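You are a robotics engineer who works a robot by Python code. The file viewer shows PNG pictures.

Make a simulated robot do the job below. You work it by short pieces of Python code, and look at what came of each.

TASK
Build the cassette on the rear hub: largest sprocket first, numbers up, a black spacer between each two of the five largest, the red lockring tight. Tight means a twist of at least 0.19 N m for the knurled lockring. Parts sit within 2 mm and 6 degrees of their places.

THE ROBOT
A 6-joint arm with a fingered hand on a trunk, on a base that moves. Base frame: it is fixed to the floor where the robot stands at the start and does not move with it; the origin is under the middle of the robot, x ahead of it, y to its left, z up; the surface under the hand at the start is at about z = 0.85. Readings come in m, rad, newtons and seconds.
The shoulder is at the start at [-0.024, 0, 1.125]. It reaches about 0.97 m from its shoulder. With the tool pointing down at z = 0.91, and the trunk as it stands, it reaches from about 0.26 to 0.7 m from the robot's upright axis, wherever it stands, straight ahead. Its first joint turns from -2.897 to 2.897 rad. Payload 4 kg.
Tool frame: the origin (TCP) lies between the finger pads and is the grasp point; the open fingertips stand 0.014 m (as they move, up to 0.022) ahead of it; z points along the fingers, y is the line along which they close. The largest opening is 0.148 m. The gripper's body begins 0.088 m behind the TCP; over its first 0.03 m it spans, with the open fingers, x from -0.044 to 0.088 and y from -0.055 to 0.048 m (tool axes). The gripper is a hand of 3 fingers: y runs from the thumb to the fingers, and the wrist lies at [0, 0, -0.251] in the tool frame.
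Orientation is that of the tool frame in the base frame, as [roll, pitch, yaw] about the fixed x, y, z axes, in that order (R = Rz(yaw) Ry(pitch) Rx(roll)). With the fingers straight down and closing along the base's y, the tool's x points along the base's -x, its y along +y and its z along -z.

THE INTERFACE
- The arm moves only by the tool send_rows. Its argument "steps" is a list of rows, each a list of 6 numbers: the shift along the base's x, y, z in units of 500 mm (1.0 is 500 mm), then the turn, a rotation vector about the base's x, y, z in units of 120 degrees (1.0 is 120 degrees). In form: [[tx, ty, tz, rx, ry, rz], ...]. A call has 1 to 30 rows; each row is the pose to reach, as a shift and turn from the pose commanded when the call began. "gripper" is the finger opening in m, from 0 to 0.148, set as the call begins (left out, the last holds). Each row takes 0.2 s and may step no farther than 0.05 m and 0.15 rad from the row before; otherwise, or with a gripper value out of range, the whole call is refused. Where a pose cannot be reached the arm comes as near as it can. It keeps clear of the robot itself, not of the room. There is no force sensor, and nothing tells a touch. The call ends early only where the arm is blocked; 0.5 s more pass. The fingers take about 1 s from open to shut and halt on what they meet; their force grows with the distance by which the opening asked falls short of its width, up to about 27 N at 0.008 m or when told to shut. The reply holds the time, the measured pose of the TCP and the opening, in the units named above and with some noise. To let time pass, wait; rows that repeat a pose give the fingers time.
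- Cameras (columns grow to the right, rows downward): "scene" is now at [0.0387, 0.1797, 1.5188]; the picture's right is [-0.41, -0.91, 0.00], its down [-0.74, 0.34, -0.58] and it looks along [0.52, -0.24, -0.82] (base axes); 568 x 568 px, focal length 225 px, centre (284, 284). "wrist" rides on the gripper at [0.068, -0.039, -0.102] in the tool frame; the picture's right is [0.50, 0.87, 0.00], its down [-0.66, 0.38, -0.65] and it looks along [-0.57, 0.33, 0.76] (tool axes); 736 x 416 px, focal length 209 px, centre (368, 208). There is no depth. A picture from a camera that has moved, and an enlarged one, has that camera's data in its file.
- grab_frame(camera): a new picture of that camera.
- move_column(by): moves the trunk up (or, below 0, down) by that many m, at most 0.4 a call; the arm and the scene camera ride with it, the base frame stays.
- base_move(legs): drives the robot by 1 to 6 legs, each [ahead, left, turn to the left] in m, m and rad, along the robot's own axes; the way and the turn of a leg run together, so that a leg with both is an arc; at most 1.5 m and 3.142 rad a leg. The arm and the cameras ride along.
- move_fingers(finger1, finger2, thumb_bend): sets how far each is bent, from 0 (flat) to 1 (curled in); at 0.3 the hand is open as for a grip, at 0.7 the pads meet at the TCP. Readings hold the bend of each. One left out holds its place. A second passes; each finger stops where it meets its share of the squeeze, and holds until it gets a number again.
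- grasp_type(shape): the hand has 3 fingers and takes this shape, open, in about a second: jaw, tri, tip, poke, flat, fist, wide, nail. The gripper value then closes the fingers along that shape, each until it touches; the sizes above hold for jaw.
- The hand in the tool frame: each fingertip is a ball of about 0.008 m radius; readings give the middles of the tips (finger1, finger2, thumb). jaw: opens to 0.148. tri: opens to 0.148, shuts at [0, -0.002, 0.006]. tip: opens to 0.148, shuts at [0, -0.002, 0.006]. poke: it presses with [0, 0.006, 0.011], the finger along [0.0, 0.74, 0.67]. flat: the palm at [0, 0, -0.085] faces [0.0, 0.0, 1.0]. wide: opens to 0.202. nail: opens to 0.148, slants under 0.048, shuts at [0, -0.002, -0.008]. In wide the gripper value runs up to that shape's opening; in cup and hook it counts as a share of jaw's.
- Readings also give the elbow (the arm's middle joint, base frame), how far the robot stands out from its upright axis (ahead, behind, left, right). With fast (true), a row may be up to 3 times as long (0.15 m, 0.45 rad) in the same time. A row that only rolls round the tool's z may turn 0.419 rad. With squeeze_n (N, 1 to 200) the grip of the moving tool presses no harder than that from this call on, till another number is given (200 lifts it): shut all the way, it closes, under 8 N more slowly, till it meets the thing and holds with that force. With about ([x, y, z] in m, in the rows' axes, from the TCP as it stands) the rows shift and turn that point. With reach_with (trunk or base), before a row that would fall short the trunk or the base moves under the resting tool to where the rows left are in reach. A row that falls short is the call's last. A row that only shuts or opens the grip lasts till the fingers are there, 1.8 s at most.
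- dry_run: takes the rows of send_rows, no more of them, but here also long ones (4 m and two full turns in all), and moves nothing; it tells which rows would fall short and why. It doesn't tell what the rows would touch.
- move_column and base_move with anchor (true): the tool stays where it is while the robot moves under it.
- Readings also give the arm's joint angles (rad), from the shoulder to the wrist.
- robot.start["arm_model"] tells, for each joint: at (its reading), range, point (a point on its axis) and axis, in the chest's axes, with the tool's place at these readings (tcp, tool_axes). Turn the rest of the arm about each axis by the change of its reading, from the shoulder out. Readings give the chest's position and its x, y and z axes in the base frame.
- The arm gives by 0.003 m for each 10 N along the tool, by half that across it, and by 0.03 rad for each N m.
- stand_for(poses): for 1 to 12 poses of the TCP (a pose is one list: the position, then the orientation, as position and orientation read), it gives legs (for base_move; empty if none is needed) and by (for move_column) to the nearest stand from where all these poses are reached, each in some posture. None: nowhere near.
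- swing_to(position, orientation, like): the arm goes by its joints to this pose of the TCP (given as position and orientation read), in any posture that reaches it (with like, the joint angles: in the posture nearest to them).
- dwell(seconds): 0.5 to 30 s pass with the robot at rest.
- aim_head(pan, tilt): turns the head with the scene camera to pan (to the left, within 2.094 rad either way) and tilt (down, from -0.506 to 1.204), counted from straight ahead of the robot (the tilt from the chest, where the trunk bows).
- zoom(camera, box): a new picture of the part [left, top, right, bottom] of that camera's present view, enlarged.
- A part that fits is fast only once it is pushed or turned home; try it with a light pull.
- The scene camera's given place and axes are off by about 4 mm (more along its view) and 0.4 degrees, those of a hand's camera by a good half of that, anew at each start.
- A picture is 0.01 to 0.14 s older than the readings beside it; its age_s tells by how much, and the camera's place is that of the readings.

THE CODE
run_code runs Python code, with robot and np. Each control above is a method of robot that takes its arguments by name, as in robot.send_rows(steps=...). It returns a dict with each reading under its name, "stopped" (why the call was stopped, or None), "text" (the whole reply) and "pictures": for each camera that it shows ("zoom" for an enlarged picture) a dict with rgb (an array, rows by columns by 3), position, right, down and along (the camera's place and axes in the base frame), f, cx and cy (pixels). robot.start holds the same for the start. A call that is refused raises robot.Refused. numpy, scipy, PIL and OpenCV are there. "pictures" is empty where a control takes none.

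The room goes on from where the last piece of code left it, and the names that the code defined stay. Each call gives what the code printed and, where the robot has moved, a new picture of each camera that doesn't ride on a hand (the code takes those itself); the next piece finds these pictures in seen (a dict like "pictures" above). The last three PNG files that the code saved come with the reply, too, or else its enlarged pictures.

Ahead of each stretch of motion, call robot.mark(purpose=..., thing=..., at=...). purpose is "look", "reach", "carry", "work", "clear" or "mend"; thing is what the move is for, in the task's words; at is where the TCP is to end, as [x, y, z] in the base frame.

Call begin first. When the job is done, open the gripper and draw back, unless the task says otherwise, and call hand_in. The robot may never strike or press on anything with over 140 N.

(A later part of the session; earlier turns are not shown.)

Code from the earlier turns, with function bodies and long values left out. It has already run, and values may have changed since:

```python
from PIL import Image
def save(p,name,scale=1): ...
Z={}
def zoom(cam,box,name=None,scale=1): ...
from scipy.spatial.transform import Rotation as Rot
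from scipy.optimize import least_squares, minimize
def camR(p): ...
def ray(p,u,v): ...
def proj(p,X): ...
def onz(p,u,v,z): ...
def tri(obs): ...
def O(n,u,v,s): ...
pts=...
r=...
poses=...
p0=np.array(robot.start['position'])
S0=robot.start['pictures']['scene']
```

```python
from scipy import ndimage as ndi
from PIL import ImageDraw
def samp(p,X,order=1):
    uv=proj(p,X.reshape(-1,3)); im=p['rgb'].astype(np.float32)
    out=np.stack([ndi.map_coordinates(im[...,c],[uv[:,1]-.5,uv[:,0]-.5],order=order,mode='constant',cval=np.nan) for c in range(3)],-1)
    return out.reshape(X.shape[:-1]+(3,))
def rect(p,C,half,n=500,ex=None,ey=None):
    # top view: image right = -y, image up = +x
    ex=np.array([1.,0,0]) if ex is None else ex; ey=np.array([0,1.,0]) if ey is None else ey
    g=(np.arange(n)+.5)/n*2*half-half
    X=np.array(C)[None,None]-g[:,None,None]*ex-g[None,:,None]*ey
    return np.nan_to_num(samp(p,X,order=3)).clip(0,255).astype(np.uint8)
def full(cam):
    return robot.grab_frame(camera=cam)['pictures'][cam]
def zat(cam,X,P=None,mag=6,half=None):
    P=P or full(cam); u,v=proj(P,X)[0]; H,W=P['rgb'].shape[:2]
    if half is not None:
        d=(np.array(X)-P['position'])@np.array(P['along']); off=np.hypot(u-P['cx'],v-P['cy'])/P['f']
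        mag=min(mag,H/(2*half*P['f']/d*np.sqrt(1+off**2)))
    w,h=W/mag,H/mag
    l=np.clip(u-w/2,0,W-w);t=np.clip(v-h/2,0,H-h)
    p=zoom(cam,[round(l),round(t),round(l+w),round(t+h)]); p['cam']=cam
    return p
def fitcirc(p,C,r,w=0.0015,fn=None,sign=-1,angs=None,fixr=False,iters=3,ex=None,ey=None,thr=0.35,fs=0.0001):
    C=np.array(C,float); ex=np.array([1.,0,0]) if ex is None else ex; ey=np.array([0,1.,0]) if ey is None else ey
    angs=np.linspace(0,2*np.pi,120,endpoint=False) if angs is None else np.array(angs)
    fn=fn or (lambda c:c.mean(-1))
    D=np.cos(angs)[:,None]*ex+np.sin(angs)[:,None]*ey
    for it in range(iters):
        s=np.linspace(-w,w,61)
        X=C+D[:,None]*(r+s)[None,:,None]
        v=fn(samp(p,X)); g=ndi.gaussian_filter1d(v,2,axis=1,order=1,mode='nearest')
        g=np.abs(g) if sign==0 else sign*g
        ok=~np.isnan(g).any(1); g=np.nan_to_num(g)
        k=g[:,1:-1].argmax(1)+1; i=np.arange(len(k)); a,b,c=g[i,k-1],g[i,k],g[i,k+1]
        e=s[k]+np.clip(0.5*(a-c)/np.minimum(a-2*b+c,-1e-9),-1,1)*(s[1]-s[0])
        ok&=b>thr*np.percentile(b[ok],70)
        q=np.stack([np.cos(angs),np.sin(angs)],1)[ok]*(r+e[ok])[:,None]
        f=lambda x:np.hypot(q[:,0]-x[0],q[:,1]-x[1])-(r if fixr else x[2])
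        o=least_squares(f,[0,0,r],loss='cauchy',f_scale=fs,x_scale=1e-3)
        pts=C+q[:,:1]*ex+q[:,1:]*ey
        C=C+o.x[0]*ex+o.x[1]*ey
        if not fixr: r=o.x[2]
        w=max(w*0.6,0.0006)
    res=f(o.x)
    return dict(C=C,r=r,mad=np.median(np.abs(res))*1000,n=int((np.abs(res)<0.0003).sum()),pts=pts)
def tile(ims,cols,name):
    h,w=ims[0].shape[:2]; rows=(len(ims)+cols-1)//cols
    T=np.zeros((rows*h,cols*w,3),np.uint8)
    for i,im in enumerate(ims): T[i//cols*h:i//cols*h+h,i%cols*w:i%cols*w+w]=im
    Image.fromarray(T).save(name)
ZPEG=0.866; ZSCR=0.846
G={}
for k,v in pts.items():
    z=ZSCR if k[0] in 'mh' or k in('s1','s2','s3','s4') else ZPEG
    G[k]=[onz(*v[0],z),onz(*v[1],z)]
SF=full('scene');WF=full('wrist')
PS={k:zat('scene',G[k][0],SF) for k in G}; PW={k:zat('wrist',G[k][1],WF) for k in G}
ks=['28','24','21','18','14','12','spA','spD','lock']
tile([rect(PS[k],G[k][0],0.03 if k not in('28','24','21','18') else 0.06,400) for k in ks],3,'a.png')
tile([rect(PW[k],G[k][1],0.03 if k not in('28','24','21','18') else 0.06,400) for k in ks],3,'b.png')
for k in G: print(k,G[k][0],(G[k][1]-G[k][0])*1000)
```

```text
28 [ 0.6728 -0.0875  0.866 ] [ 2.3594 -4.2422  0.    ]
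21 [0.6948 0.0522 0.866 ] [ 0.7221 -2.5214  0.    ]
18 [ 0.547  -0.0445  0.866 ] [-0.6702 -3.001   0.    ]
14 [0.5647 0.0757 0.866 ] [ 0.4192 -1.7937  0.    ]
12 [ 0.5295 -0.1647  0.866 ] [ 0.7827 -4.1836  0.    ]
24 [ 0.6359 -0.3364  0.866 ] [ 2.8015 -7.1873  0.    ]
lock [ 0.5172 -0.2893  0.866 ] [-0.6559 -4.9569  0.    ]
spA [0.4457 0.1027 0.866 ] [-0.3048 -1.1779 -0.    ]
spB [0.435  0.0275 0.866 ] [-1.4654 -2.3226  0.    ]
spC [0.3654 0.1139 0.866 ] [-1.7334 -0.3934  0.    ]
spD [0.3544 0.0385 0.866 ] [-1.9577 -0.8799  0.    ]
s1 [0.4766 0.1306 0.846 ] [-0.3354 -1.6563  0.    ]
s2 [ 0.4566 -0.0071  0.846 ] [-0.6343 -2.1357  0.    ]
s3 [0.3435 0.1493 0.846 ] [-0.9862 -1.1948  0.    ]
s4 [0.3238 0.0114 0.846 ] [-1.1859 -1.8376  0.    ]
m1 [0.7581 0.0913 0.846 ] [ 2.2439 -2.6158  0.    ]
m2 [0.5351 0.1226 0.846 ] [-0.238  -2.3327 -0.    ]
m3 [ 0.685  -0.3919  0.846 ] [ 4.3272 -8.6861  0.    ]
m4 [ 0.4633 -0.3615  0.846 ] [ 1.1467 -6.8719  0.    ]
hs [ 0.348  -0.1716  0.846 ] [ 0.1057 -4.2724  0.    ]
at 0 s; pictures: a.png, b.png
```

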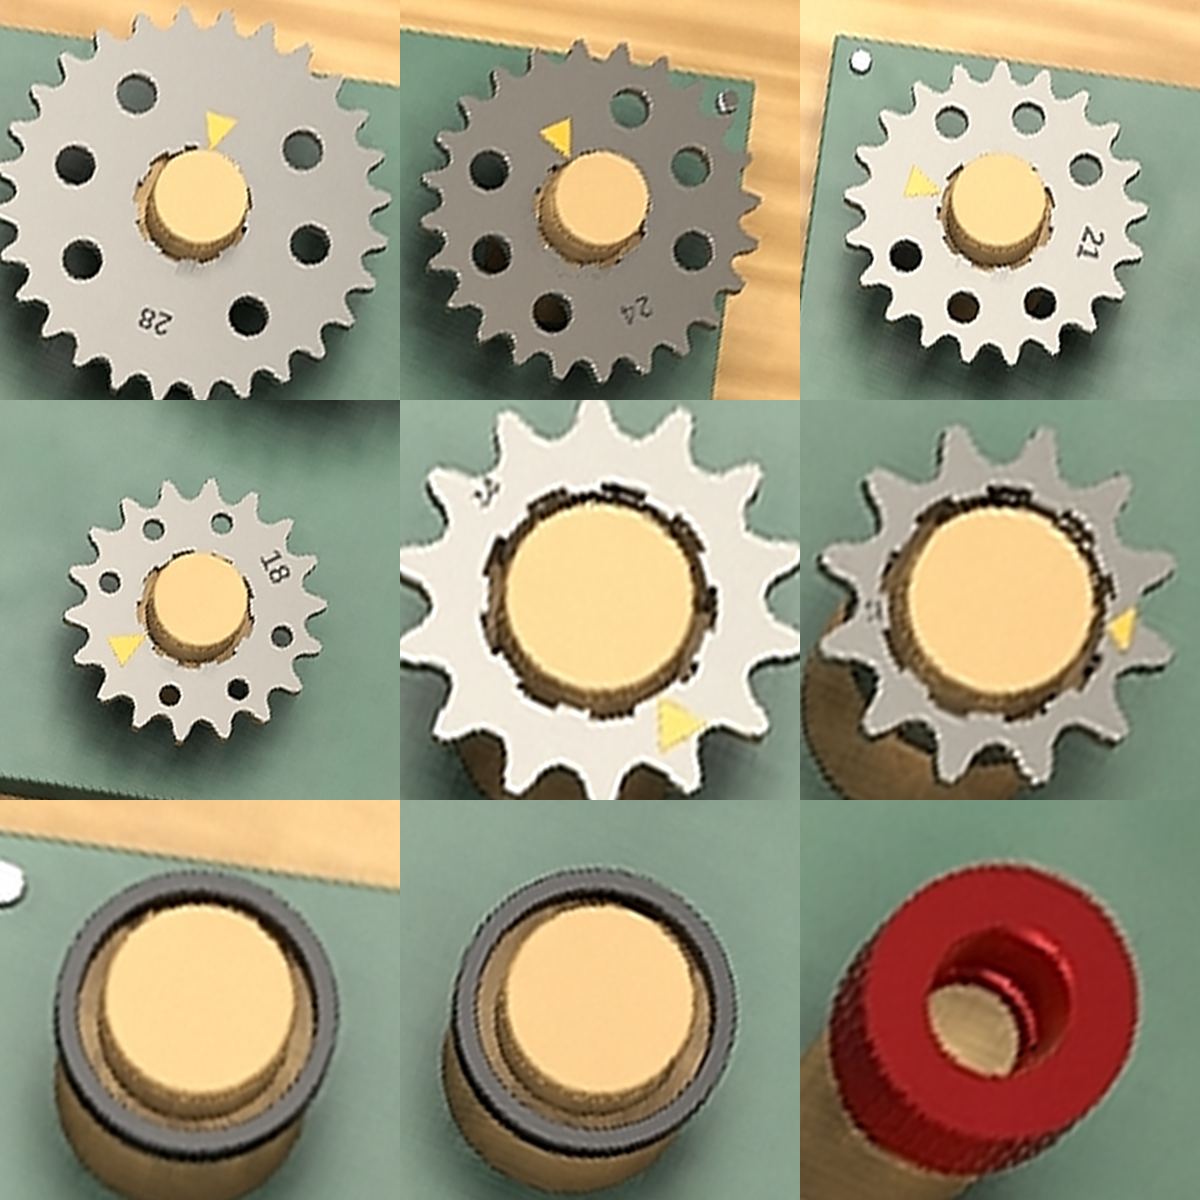

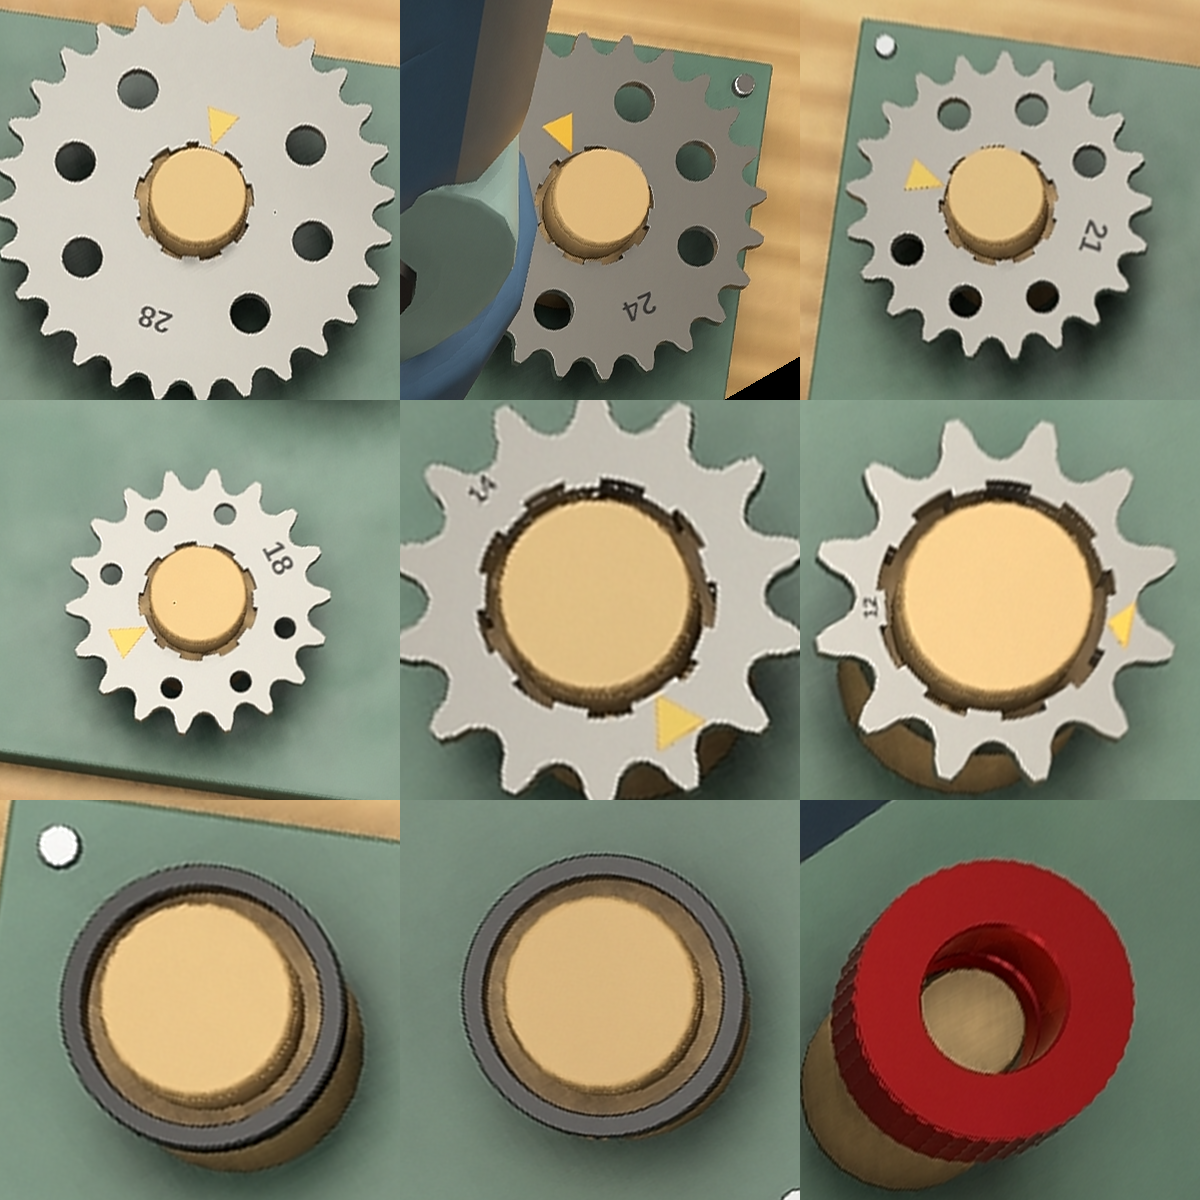

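```python
OBS=[]  # (picture(with cam), name, u, v, sigma_px)
def addobs(p,name,C,sig=0.5):
    u,v=proj(p,C)[0]; q={k:p[k] for k in p if k!='rgb'}; OBS.append((q,name,u,v,sig))
PEGS=['28','24','21','18','16','14','12','spA','spB','spC','spD']
def farangs(p,C,span=100):
    d=C-np.array(p['position']); a=np.arctan2(d[1],d[0]); return a+np.radians(np.linspace(-span,span,90))
yel=lambda c:c[...,0]-c[...,2]
lum=lambda c:c.mean(-1)
red=lambda c:c[...,0]
def drawfit(p,F,half,n=400):
    im=Image.fromarray(rect(p,F['C'],half,n)); d=ImageDraw.Draw(im)
    for X in F['pts']:
        u=n/2-(X[1]-F['C'][1])/half*n/2; v=n/2-(X[0]-F['C'][0])/half*n/2; d.point((u,v),fill=(0,0,255))
    R=F['r']/half*n/2; 
    for a in np.linspace(0,6.283,36): d.point((n/2+R*np.cos(a),n/2+R*np.sin(a)),fill=(255,0,0))
    return np.array(im)
ims=[]
FF={}
for k in G:
    for j,PP in enumerate((PS,PW)):
        p=PP[k]
        if k in PEGS: F=fitcirc(p,G[k][j],0.0143,0.0012,fn=lambda c:yel(c)+red(c),sign=-1)
        elif k=='lock': F=fitcirc(p,G[k][j],0.0105,0.0012,fn=red,sign=0); F=fitcirc(p,F['C'],0.021,0.001,fn=lambda c:c[...,0]*2-c[...,1],sign=-1)
        elif k=='hs': F=fitcirc(p,G[k][j],0.0045,0.0012,fn=lambda c:c[...,0],sign=-1)
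        else: F=fitcirc(p,G[k][j],0.003,0.001,fn=lambda c:c[...,0],sign=-1)
        FF[k,j]=F
        print(k,j,F['C'],round(F['r']*1000,2),round(F['mad'],3),F['n'])
        ims.append(drawfit(p,F,F['r']*1.5,200))
tile(ims,8,'a.png')
```

```text
28 0 [ 0.6739 -0.0878  0.866 ] 14.04 0.196 78
28 1 [ 0.6767 -0.0913  0.866 ] 14.1 0.101 107
21 0 [0.6949 0.0525 0.866 ] 14.05 0.145 71
21 1 [0.6973 0.0509 0.866 ] 14.19 0.153 101
18 0 [ 0.5473 -0.0447  0.866 ] 14.05 0.148 95
18 1 [ 0.5483 -0.0469  0.866 ] 14.21 0.085 111
14 0 [0.5653 0.0758 0.866 ] 14.11 0.141 100
14 1 [0.566  0.0747 0.866 ] 14.14 0.076 116
12 0 [ 0.5295 -0.1648  0.866 ] 13.95 0.115 101
12 1 [ 0.5308 -0.1685  0.866 ] 14.15 0.086 111
24 0 [ 0.6365 -0.3369  0.866 ] 13.91 0.17 80
24 1 [ 0.6401 -0.3443  0.866 ] 14.17 0.137 84
lock 0 [ 0.5173 -0.2899  0.866 ] 20.99 0.24 72
lock 1 [ 0.5166 -0.2935  0.866 ] 21.22 0.111 111
spA 0 [0.4459 0.1027 0.866 ] 14.15 0.101 108
spA 1 [0.4456 0.1021 0.866 ] 14.23 0.116 112
spB 0 [0.4349 0.0273 0.866 ] 14.08 0.1 104
spB 1 [0.4346 0.0261 0.866 ] 14.23 0.081 117
spC 0 [0.3653 0.114  0.866 ] 14.14 0.099 108
spC 1 [0.3645 0.1135 0.866 ] 14.23 0.129 112
spD 0 [0.3545 0.0385 0.866 ] 14.05 0.113 107
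spD 1 [0.3536 0.0376 0.866 ] 14.21 0.094 114
s1 0 [0.4764 0.1306 0.846 ] 2.98 0.117 113
s1 1 [0.4763 0.1297 0.846 ] 2.96 0.058 120
s2 0 [ 0.4563 -0.0071  0.846 ] 3.02 0.084 113
s2 1 [ 0.4563 -0.0091  0.846 ] 2.98 0.044 120
s3 0 [0.3434 0.1491 0.846 ] 2.98 0.092 118
s3 1 [0.3425 0.1487 0.846 ] 2.93 0.056 120
s4 0 [0.3236 0.0112 0.846 ] 2.99 0.11 111
s4 1 [0.3227 0.0099 0.846 ] 2.95 0.046 120
m1 0 [0.758  0.0912 0.846 ] 3.01 0.201 89
m1 1 [0.7608 0.0894 0.846 ] 3.01 0.095 107
m2 0 [0.5348 0.1224 0.846 ] 3.03 0.094 113
m2 1 [0.5351 0.1213 0.846 ] 2.96 0.064 120
m3 0 [ 0.685  -0.3921  0.846 ] 3.13 0.121 51
m3 1 [ 0.6894 -0.4008  0.846 ] 3.05 0.073 76
m4 0 [ 0.4634 -0.3615  0.846 ] 3.02 0.079 57
m4 1 [ 0.4645 -0.3682  0.846 ] 3.04 0.036 85
hs 0 [ 0.348 -0.172  0.846] 4.52 0.105 93
hs 1 [ 0.3483 -0.1758  0.846 ] 4.47 0.062 111
at 0 s; pictures: a.png
```

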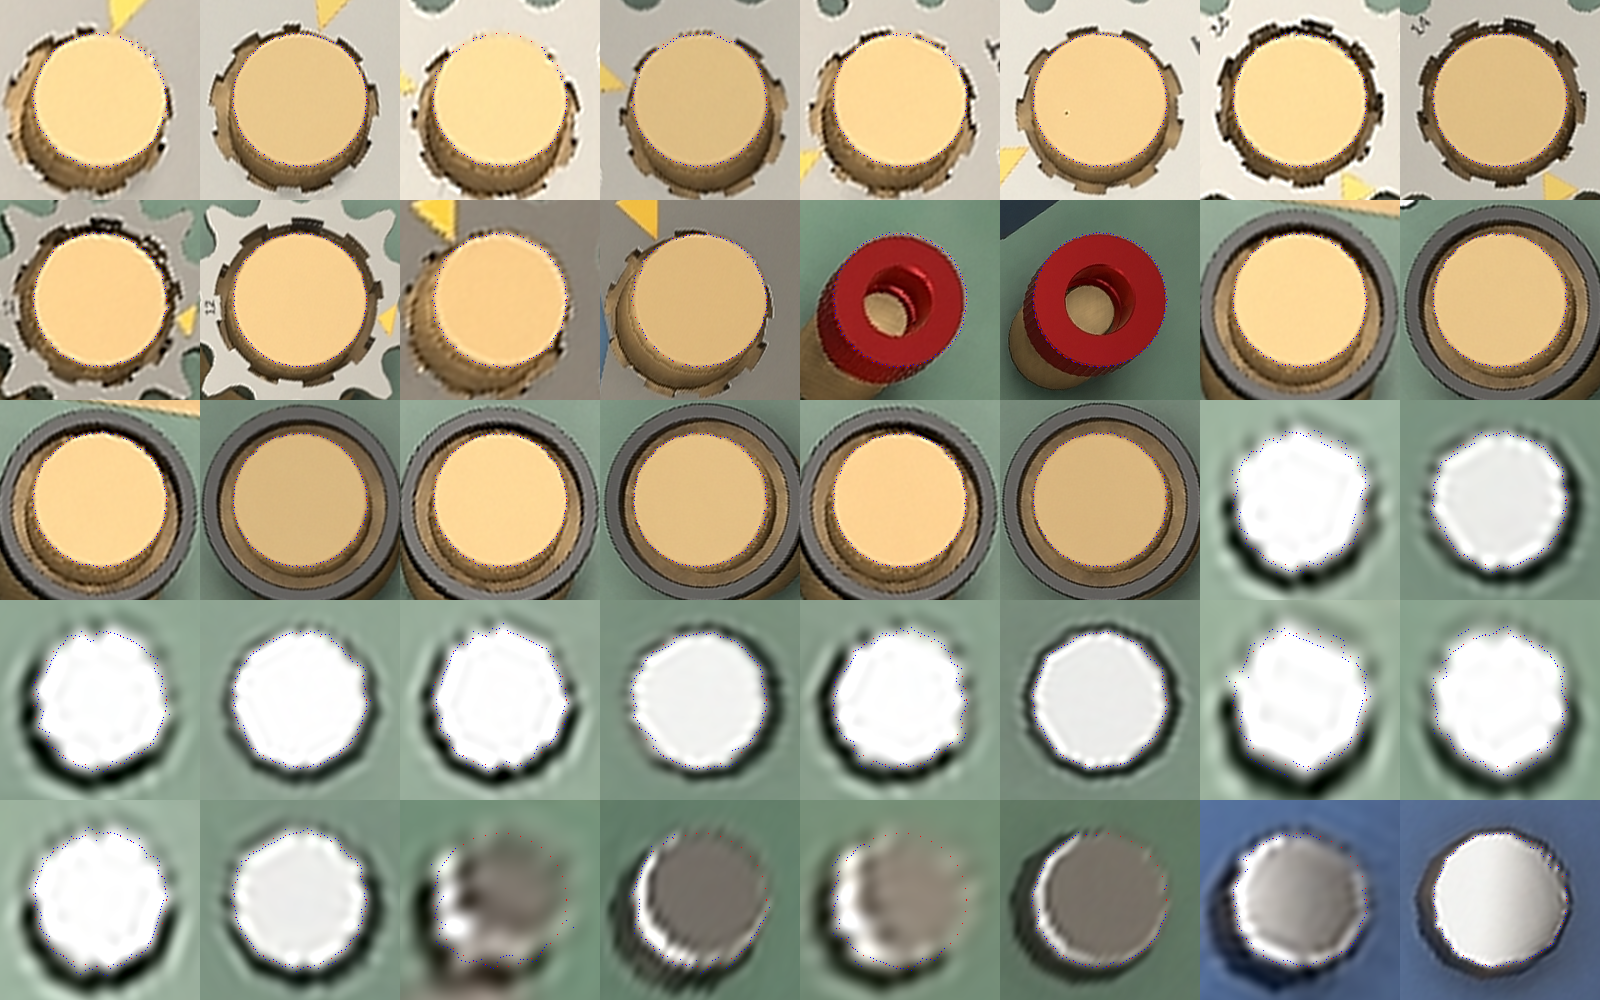

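```python
OBS.clear()
for (k,j),F in FF.items():
    p=(PS,PW)[j][k]; addobs(p,k,F['C'],0.5 if k not in('m3','m4','lock') else 1.0)
SCR=['s1','s2','s3','s4','m1','m2','m3','m4']
CAL={'scene':np.zeros(6),'wrist':np.zeros(6)}
def cal(p,c=None):
    c=CAL[p['cam']] if c is None else c
    R=camR(p); R2=R@Rot.from_rotvec(c[3:6]).as_matrix()
    q=dict(p); q['position']=np.array(p['position'])+R@c[:3]; q['right'],q['down'],q['along']=R2.T; return q
PT={k:(FF[k,0]['C']+FF[k,1]['C'])/2 for k in G}
GROUPS=[PEGS,SCR]
def BA(verbose=True,extra=None):
    names=sorted({o[1] for o in OBS}); idx={n:i for i,n in enumerate(names)}
    x0=np.concatenate([CAL['scene'],CAL['wrist'],np.concatenate([PT[n] for n in names])])
    Rs=np.array([camR(o[0]) for o in OBS]); Ts=np.array([o[0]['position'] for o in OBS]); isw=np.array([o[0]['cam']=='wrist' for o in OBS])
    K=np.array([[o[0]['f'],o[0]['cx'],o[0]['cy'],o[2],o[3],o[4]] for o in OBS]); I=np.array([idx[o[1]] for o in OBS])
    def rp(x):
        X=x[12:].reshape(-1,3); c=np.einsum('nij,ni->nj',Rs,X[I]-Ts)
        for m,cc in((~isw,x[:6]),(isw,x[6:12])): c[m]=(c[m]-cc[:3])@Rot.from_rotvec(cc[3:]).as_matrix()
        return (K[:,:1]*c[:,:2]/c[:,2:]+K[:,1:3]-K[:,3:5]),c
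    def f(x):
        X=x[12:].reshape(-1,3); e,_=rp(x)
        r=[(e/K[:,5:]).ravel(),x[:6]/[.003,.003,.005,.005,.005,.005],x[6:12]/[.0018,.0018,.003,.003,.003,.003]]
        for g in GROUPS:
            z=np.array([X[idx[n],2] for n in g if n in idx]); r.append((z-z.mean())/0.0001)
        if extra: r.append(extra({n:X[idx[n]] for n in names}))
        return np.concatenate(r)
    o=least_squares(f,x0,x_scale=1e-3,loss='soft_l1',f_scale=2)
    cov=np.linalg.pinv(o.jac.T@o.jac); sd=np.sqrt(np.diag(cov))
    CAL['scene']=o.x[:6];CAL['wrist']=o.x[6:12]
    for n in names: PT[n]=o.x[12:].reshape(-1,3)[idx[n]]
    e,c=rp(o.x)
    if verbose:
        print('scene',o.x[:6]*1000,'sd',sd[:6]*1000);print('wrist',o.x[6:12]*1000,'sd',sd[6:12]*1000);print('rms px',np.sqrt((e**2).mean()),'cost',o.cost,len(OBS))
        for n in names: print(n,PT[n],'sd',sd[12:].reshape(-1,3)[idx[n]]*1000, 'res mm',np.round(np.linalg.norm(e[I==idx[n]],axis=1)/K[I==idx[n],0]*c[I==idx[n],2]*1000,2))
BA()
HS=zat('scene',[0.335,-0.235,0.93],SF)
print(onz(cal(HS),*proj(cal(HS),PT['hs'])[0],PT['hs'][2]))
save(HS,'a.png',2)
```

```text
scene [-0.554   0.2955  0.9825  4.9003  5.8782 -1.7346] sd [2.1773 2.2896 4.1274 1.7711 2.4105 2.3874]
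wrist [-0.1268 -0.0079 -0.6287  0.8625  1.8541  0.5936] sd [1.7695 1.593  2.5065 2.2321 2.5164 2.3784]
rms px 0.07519746017376394 cost 2.270553897954726 40
12 [ 0.5238 -0.1653  0.8777] sd [4.4029 3.0449 6.6526] res mm [0.02 0.01]
14 [0.5581 0.0722 0.8777] sd [4.7601 2.472  6.6526] res mm [0.08 0.04]
18 [ 0.5408 -0.0465  0.8777] sd [4.5655 2.2937 6.6525] res mm [0.07 0.03]
21 [0.6861 0.049  0.8777] sd [6.3085 2.5341 6.6529] res mm [0.07 0.05]
24 [ 0.6303 -0.3365  0.8777] sd [5.7427 4.9618 6.6531] res mm [0.16 0.03]
28 [ 0.6661 -0.0897  0.8777] sd [6.0753 2.6314 6.6529] res mm [0.12 0.05]
hs [ 0.3461 -0.1733  0.8552] sd [2.7023 3.0158 6.9768] res mm [0.15 0.03]
lock [ 0.506 -0.283  0.886] sd [4.5343 4.5236 7.2225] res mm [0. 0.]
m1 [0.7484 0.0868 0.8578] sd [7.1208 2.8271 6.9044] res mm [0.03 0.02]
m2 [0.5281 0.1179 0.8578] sd [4.4431 2.7574 6.904 ] res mm [0.09 0.04]
m3 [ 0.6787 -0.3918  0.8578] sd [6.4142 5.701  6.9042] res mm [0.13 0.02]
m4 [ 0.4593 -0.3604  0.8578] sd [3.8485 5.1942 6.9041] res mm [0.11 0.02]
s1 [0.4707 0.1261 0.8578] sd [3.8085 2.767  6.9039] res mm [0.06 0.03]
s2 [ 0.4512 -0.0096  0.8578] sd [3.5983 2.1635 6.9036] res mm [0.11 0.04]
s3 [0.3398 0.1446 0.8578] sd [2.6145 2.8312 6.9038] res mm [0.04 0.02]
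s4 [0.3205 0.0089 0.8578] sd [2.4738 2.0736 6.9032] res mm [0.05 0.02]
spA [0.4406 0.099  0.8777] sd [3.4665 2.5192 6.6523] res mm [0.03 0.02]
spB [0.4299 0.0247 0.8777] sd [3.3553 2.1514 6.6521] res mm [0.02 0.01]
spC [0.3613 0.1102 0.8777] sd [2.7436 2.5429 6.6521] res mm [0.06 0.03]
spD [0.3508 0.0359 0.8777] sd [2.6553 2.1222 6.6518] res mm [0.01 0.01]
[ 0.3461 -0.1733  0.8552]
at 0 s; pictures: a.png
```

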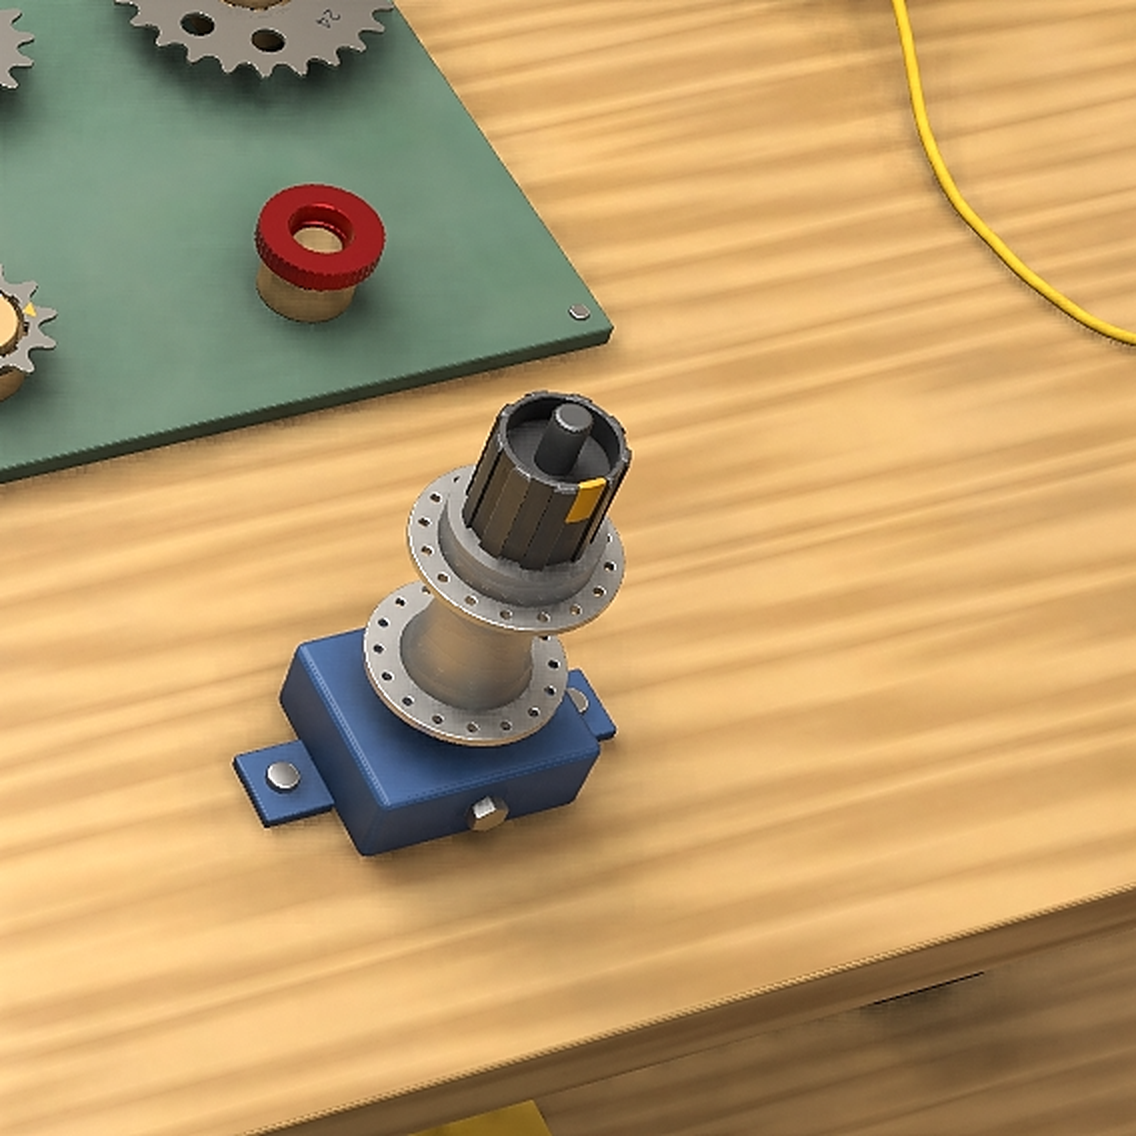

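```python
h=cal(HS)
a=PT['hs']; b=onz(h,576/2,700/2,a[2]); print(a,b,np.linalg.norm(a-b)); HC=(a+b)/2; print(HC)
def zonaxis(p,u,v,C):
    zs=np.linspace(0.84,1.1,2601); uv=proj(p,np.c_[np.full_like(zs,C[0]),np.full_like(zs,C[1]),zs]); d=np.hypot(uv[:,0]-u,uv[:,1]-v); return zs[d.argmin()],d.min()
h0=cal(dict(Z['hub0'],cam='scene'))
for n,(u,v) in dict(axle=(690,253),fhtop=(676,288),flange=(607,440),low=(535,597)).items(): print(n,zonaxis(h0,u/1.8,v/1.8,HC))
zt=zonaxis(h0,676/1.8,288/1.8,HC)[0]
tile([rect(h0,[HC[0],HC[1],zt],0.025,800),rect(h0,[HC[0],HC[1],zt-0.035],0.035,800)],2,'a.png')
```

```text
[ 0.3461 -0.1733  0.8552] [ 0.3325 -0.2675  0.8552] 0.09516753077570983
[ 0.3393 -0.2204  0.8552]
axle (np.float64(1.0010000000000001), np.float64(0.2399396769962435))
fhtop (np.float64(0.9915), np.float64(0.591556084445433))
flange (np.float64(0.9469000000000001), np.float64(0.018305804751787284))
low (np.float64(0.8954), np.float64(0.9478211309817905))
at 0 s; pictures: a.png
```

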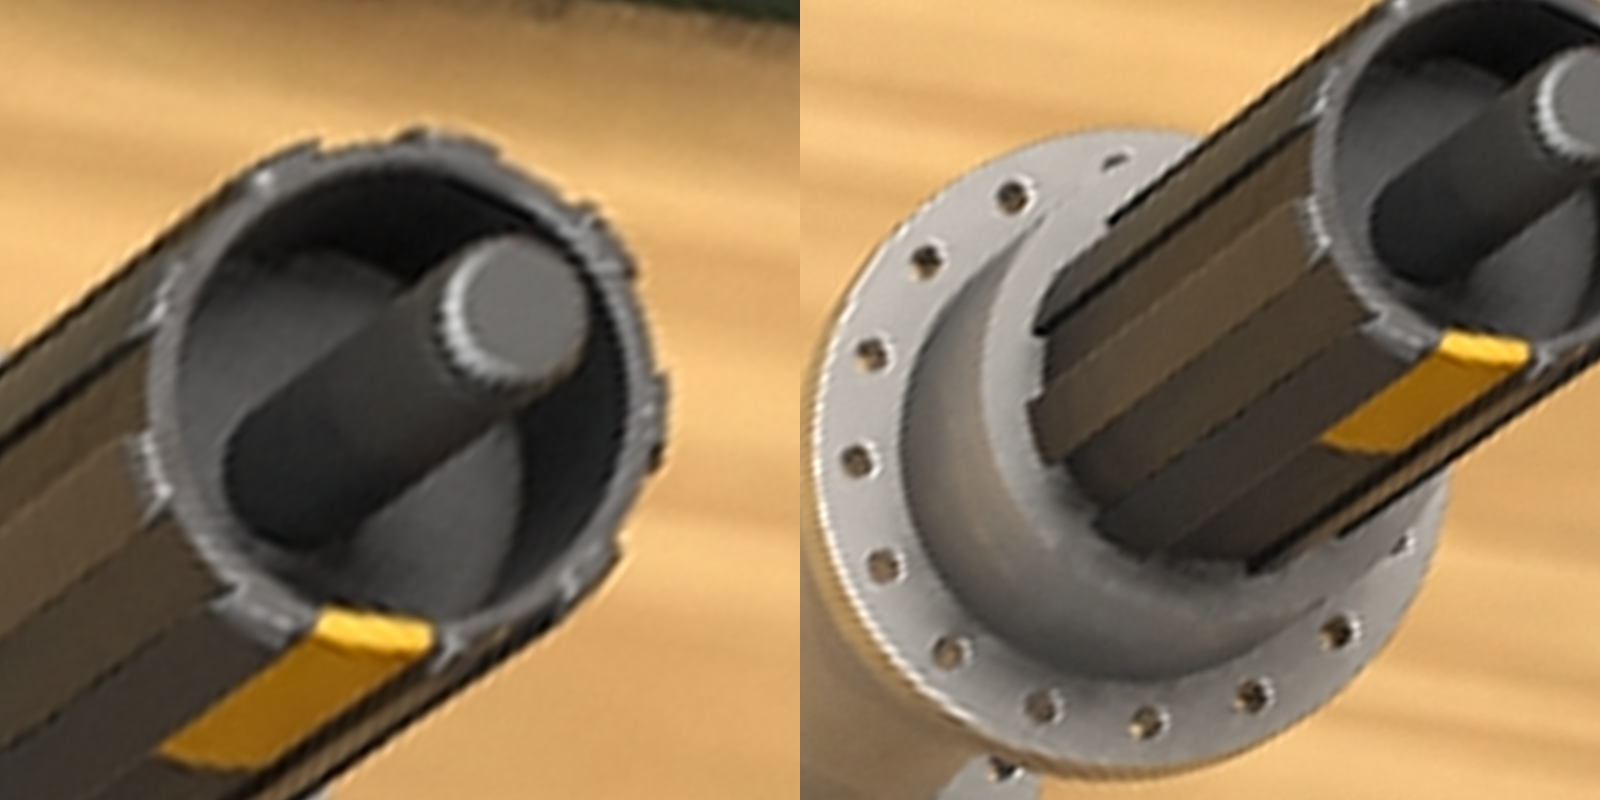

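```python
sh=np.array([0.05,-0.06,0])
def pose6(P,psi): return [*map(float,P),np.pi,0,float((np.pi+np.radians(psi)+np.pi)%(2*np.pi)-np.pi)]
L=[(PT['24'][0],PT['24'][1],0.88),(PT['24'][0],PT['24'][1],0.97),(PT['21'][0],PT['21'][1],0.88),(PT['21'][0],PT['21'][1],0.97),(0.339,-0.22,1.08),(0.339,-0.22,0.96),(PT['spD'][0],PT['spD'][1],0.88),(PT['spC'][0],PT['spC'][1],0.88),(PT['spD'][0],PT['spD'][1],1.05)]
for P in L:
    d=(np.array(P)-sh-p0)/0.5
    print(np.round(P,3),robot.dry_run(steps=[[*d,0,0,0]])['text'].split('\n')[0])
for psi in (-200,-170,20,45):
    d=(np.array([0.339,-0.22,1.0])-sh-p0)/0.5
    rows=[[*(d*t),0,0,psi/120*t] for t in np.linspace(0.1,1,10)]
    try: print(psi,robot.dry_run(steps=rows)['text'].split('\n')[0])
    except Exception as e: print(psi,e)
```

```text
[ 0.63  -0.337  0.88 ] every row is in reach
[ 0.63  -0.337  0.97 ] every row is in reach
[0.686 0.049 0.88 ] every row is in reach
[0.686 0.049 0.97 ] every row is in reach
[ 0.339 -0.22   1.08 ] every row is in reach
[ 0.339 -0.22   0.96 ] every row is in reach
[0.351 0.036 0.88 ] every row is in reach
[0.361 0.11  0.88 ] every row is in reach
[0.351 0.036 1.05 ] every row is in reach
-200 every row is in reach
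-170 every row is in reach
20 every row is in reach
45 every row is in reach
at 0 s; pictures: scene
```

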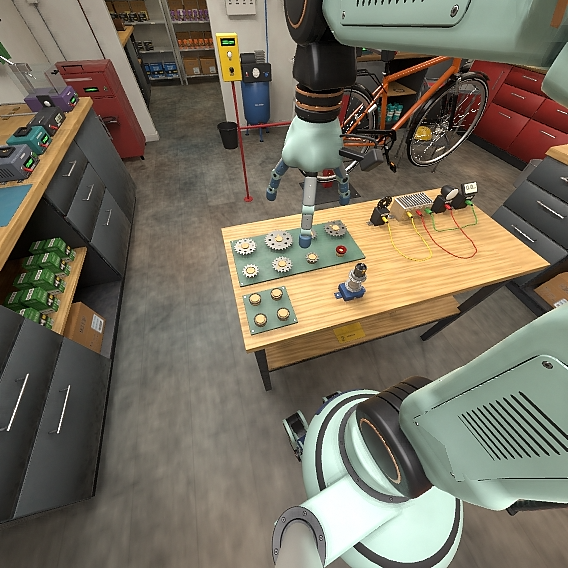

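```python
for o in OBS: o[0]['stop']=0
robot.mark(purpose='reach',thing='largest sprocket (28)',at=[0.395,-0.068,1.258])
R_=robot.base_move(legs=[[0.05,-0.06,0.0]])
print(R_['text'])
SF=full('scene');WF=full('wrist'); save(WF,'a.png',2)
print(SF['position'],SF['right'],SF['along']);print(WF['position'],WF['right'],WF['along'])
```

```text
t: 1.6
position: [0.3965, -0.0701, 1.2571]
orientation: [-3.141, 0.001, -3.141]
width: 0.1478
shape: jaw
bend: [0.3, 0.3, 0.3]
fingertips: [[0.0705, 0.0413, 0.0066], [-0.0706, 0.0414, 0.0058], [0.0, -0.0823, 0.0062]]
joint angles: [0.028, -0.175, 0.0, 1.7, 0.003, 1.482, -1.599]
elbow: [0.0496, -0.0586, 1.4988]
trunk travel left (down, up): [-0.275, 0.042]
robot x, y, heading: [0.0513, -0.0612, 0.001]
stands out: [0.429, 0.278, 0.353, 0.26]
chest position: [-0.0039, -0.0603, 1.1296]
chest axes: [[0.9912, 0.0001, -0.1326], [0.0, 1.0, 0.0004], [0.1326, -0.0004, 0.9912]]
head pan, tilt: [-0.428, 0.956]
[0.0898 0.1192 1.5188] [-0.4147 -0.91   -0.0002] [ 0.5237 -0.2385 -0.8179]
[ 0.3288 -0.1092  1.359 ] [-0.5013  0.8653 -0.0003] [ 0.5651  0.3271 -0.7573]
at 2 s; pictures: scene, a.png
```

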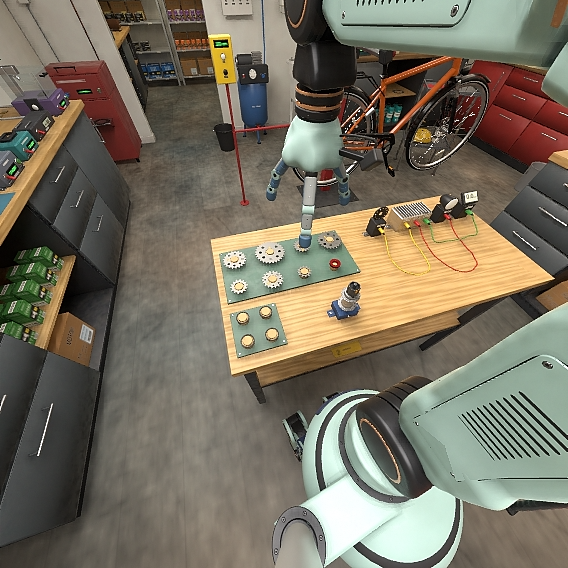

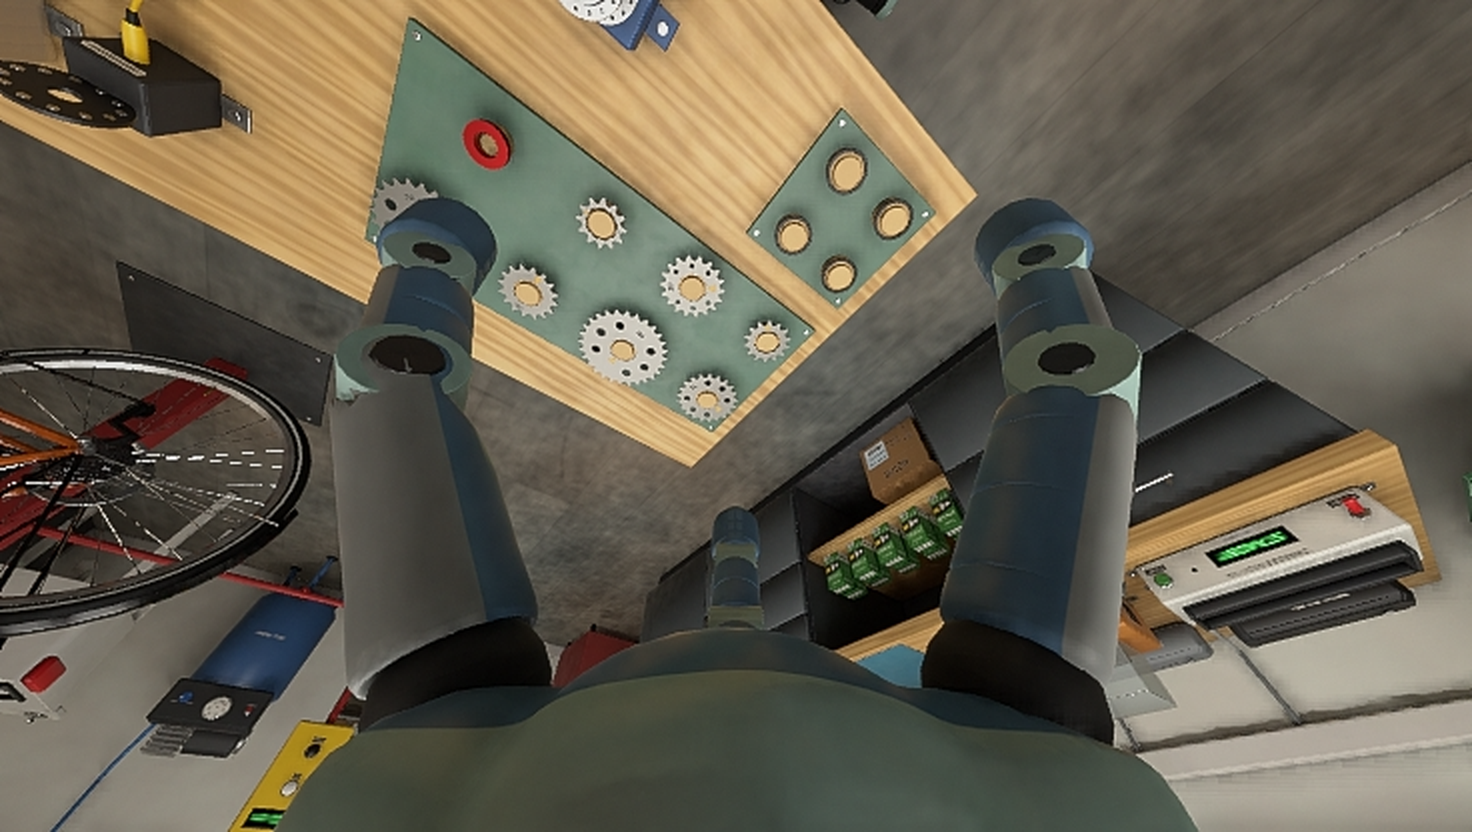

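```python
STOP=1
PT['16']=onz(cal(dict(WF,cam='wrist')),528/2,292/2,PT['28'][2]); print(PT['16'])
RAD={k:0.0140 for k in PEGS}; RAD.update({k:0.003 for k in SCR}); RAD['hs']=0.0045
FN={k:(lambda c:2*c[...,0]-c[...,2]) for k in PEGS}; FN.update({k:red for k in SCR+['hs']})
def inview(P,X,m=8):
    c=(np.array(X)-P['position'])@camR(P)
    if c[2]<0.03: return False
    u,v=proj(P,X)[0]; H,W=P['rgb'].shape[:2]; return m<u<W-m and m<v<H-m
def observe(cam,names,w=0.002,show='a.png',minn=65,add=True,sig=0.5):
    P=full(cam); P['cam']=cam; Pc=cal(P); ims=[]; out={}
    for k in names:
        if not inview(Pc,PT[k]): continue
        p=zat(cam,PT[k],Pc,half=RAD[k]*1.4); pc=cal(p)
        try:
            F=fitcirc(pc,PT[k],RAD[k],w,fn=FN[k],sign=-1,iters=4)
        except Exception as e: continue
        ok=F['n']>=minn and abs(F['r']-RAD[k])<0.0004 and F['mad']<0.2
        print(cam,k,np.round((F['C']-PT[k])[:2]*1000,2),round(F['r']*1000,2),round(F['mad'],2),F['n'],'' if ok else 'REJ')
        ims.append(drawfit(pc,F,F['r']*1.6,200))
        if ok:
            out[k]=F
            if add:
                u,v=proj(pc,F['C'])[0]; q={kk:p[kk] for kk in p if kk!='rgb'}; q['stop']=STOP
                d=np.linalg.norm(F['C']-pc['position']); OBS.append((q,k,u,v,max(sig,0.00004/d*p['f'])))
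    if show and ims: tile(ims,7,show)
    return out
ALL=PEGS+SCR+['hs']
observe('scene',ALL,0.003,'a.png'); observe('wrist',ALL,0.003,'b.png');
```

```text
[ 0.6416 -0.2186  0.8777]
scene 28 [0.18 0.2 ] 13.85 0.14 88 
scene 24 [0.29 0.04] 13.81 0.18 87 
scene 21 [0.1  0.14] 13.81 0.13 86 
scene 18 [0.15 0.11] 13.85 0.1 97 
scene 16 [0.01 1.18] 13.66 0.3 36 REJ
scene 14 [0.12 0.14] 13.87 0.1 112 
scene 12 [0.24 0.08] 13.84 0.12 99 
scene spA [0.11 0.1 ] 13.93 0.1 111 
scene spB [0.21 0.1 ] 13.9 0.07 116 
scene spC [0.05 0.19] 13.94 0.11 114 
scene spD [-0.02  0.21] 13.91 0.09 110 
scene s1 [0.05 0.16] 2.93 0.11 110 
scene s2 [0.11 0.2 ] 2.95 0.1 115 
scene s3 [0.12 0.17] 2.93 0.08 118 
scene s4 [-0.02  0.21] 2.89 0.06 119 
scene m1 [0.1  0.16] 2.94 0.13 98 
scene m2 [0.18 0.19] 2.98 0.11 111 
scene m3 [-0.05  0.31] 2.76 0.14 50 REJ
scene m4 [-0.    0.08] 2.84 0.12 64 REJ
scene hs [0.1  0.02] 4.48 0.08 102 
wrist 28 [-2.51 -0.77] 13.75 0.1 112 
wrist 24 [1.35 0.4 ] 13.93 0.28 51 REJ
wrist 21 [-3.24 -1.11] 13.74 0.13 104 
wrist 18 [-2.22 -1.24] 13.79 0.09 109 
wrist 16 [ 3.88 -0.21] 13.82 0.14 102 
wrist 14 [-2.79 -1.37] 13.77 0.09 113 
wrist 12 [-1.79 -1.08] 13.78 0.07 110 
wrist spA [-2.51 -1.68] 13.89 0.11 108 
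wrist spB [-2.19 -1.65] 13.92 0.1 110 
wrist spC [-2.41 -1.78] 13.93 0.11 112 
wrist spD [-2.18 -1.7 ] 13.91 0.09 110 
wrist s1 [-2.77 -1.77] 2.87 0.05 119 
wrist s2 [-2.18 -1.5 ] 2.92 0.04 120 
wrist s3 [-2.37 -1.96] 2.88 0.06 119 
wrist s4 [-2.02 -1.75] 2.91 0.04 120 
wrist m1 [0.   1.98] 3.58 0.22 50 REJ
wrist m2 [-2.9  -1.65] 2.86 0.07 114 
wrist m3 [-1.23 -0.72] 2.98 0.05 82 
wrist m4 [-1.06 -1.48] 2.95 0.03 88 
wrist hs [-1.54 -1.59] 4.38 0.07 104
at 2 s; pictures: a.png, b.png
```

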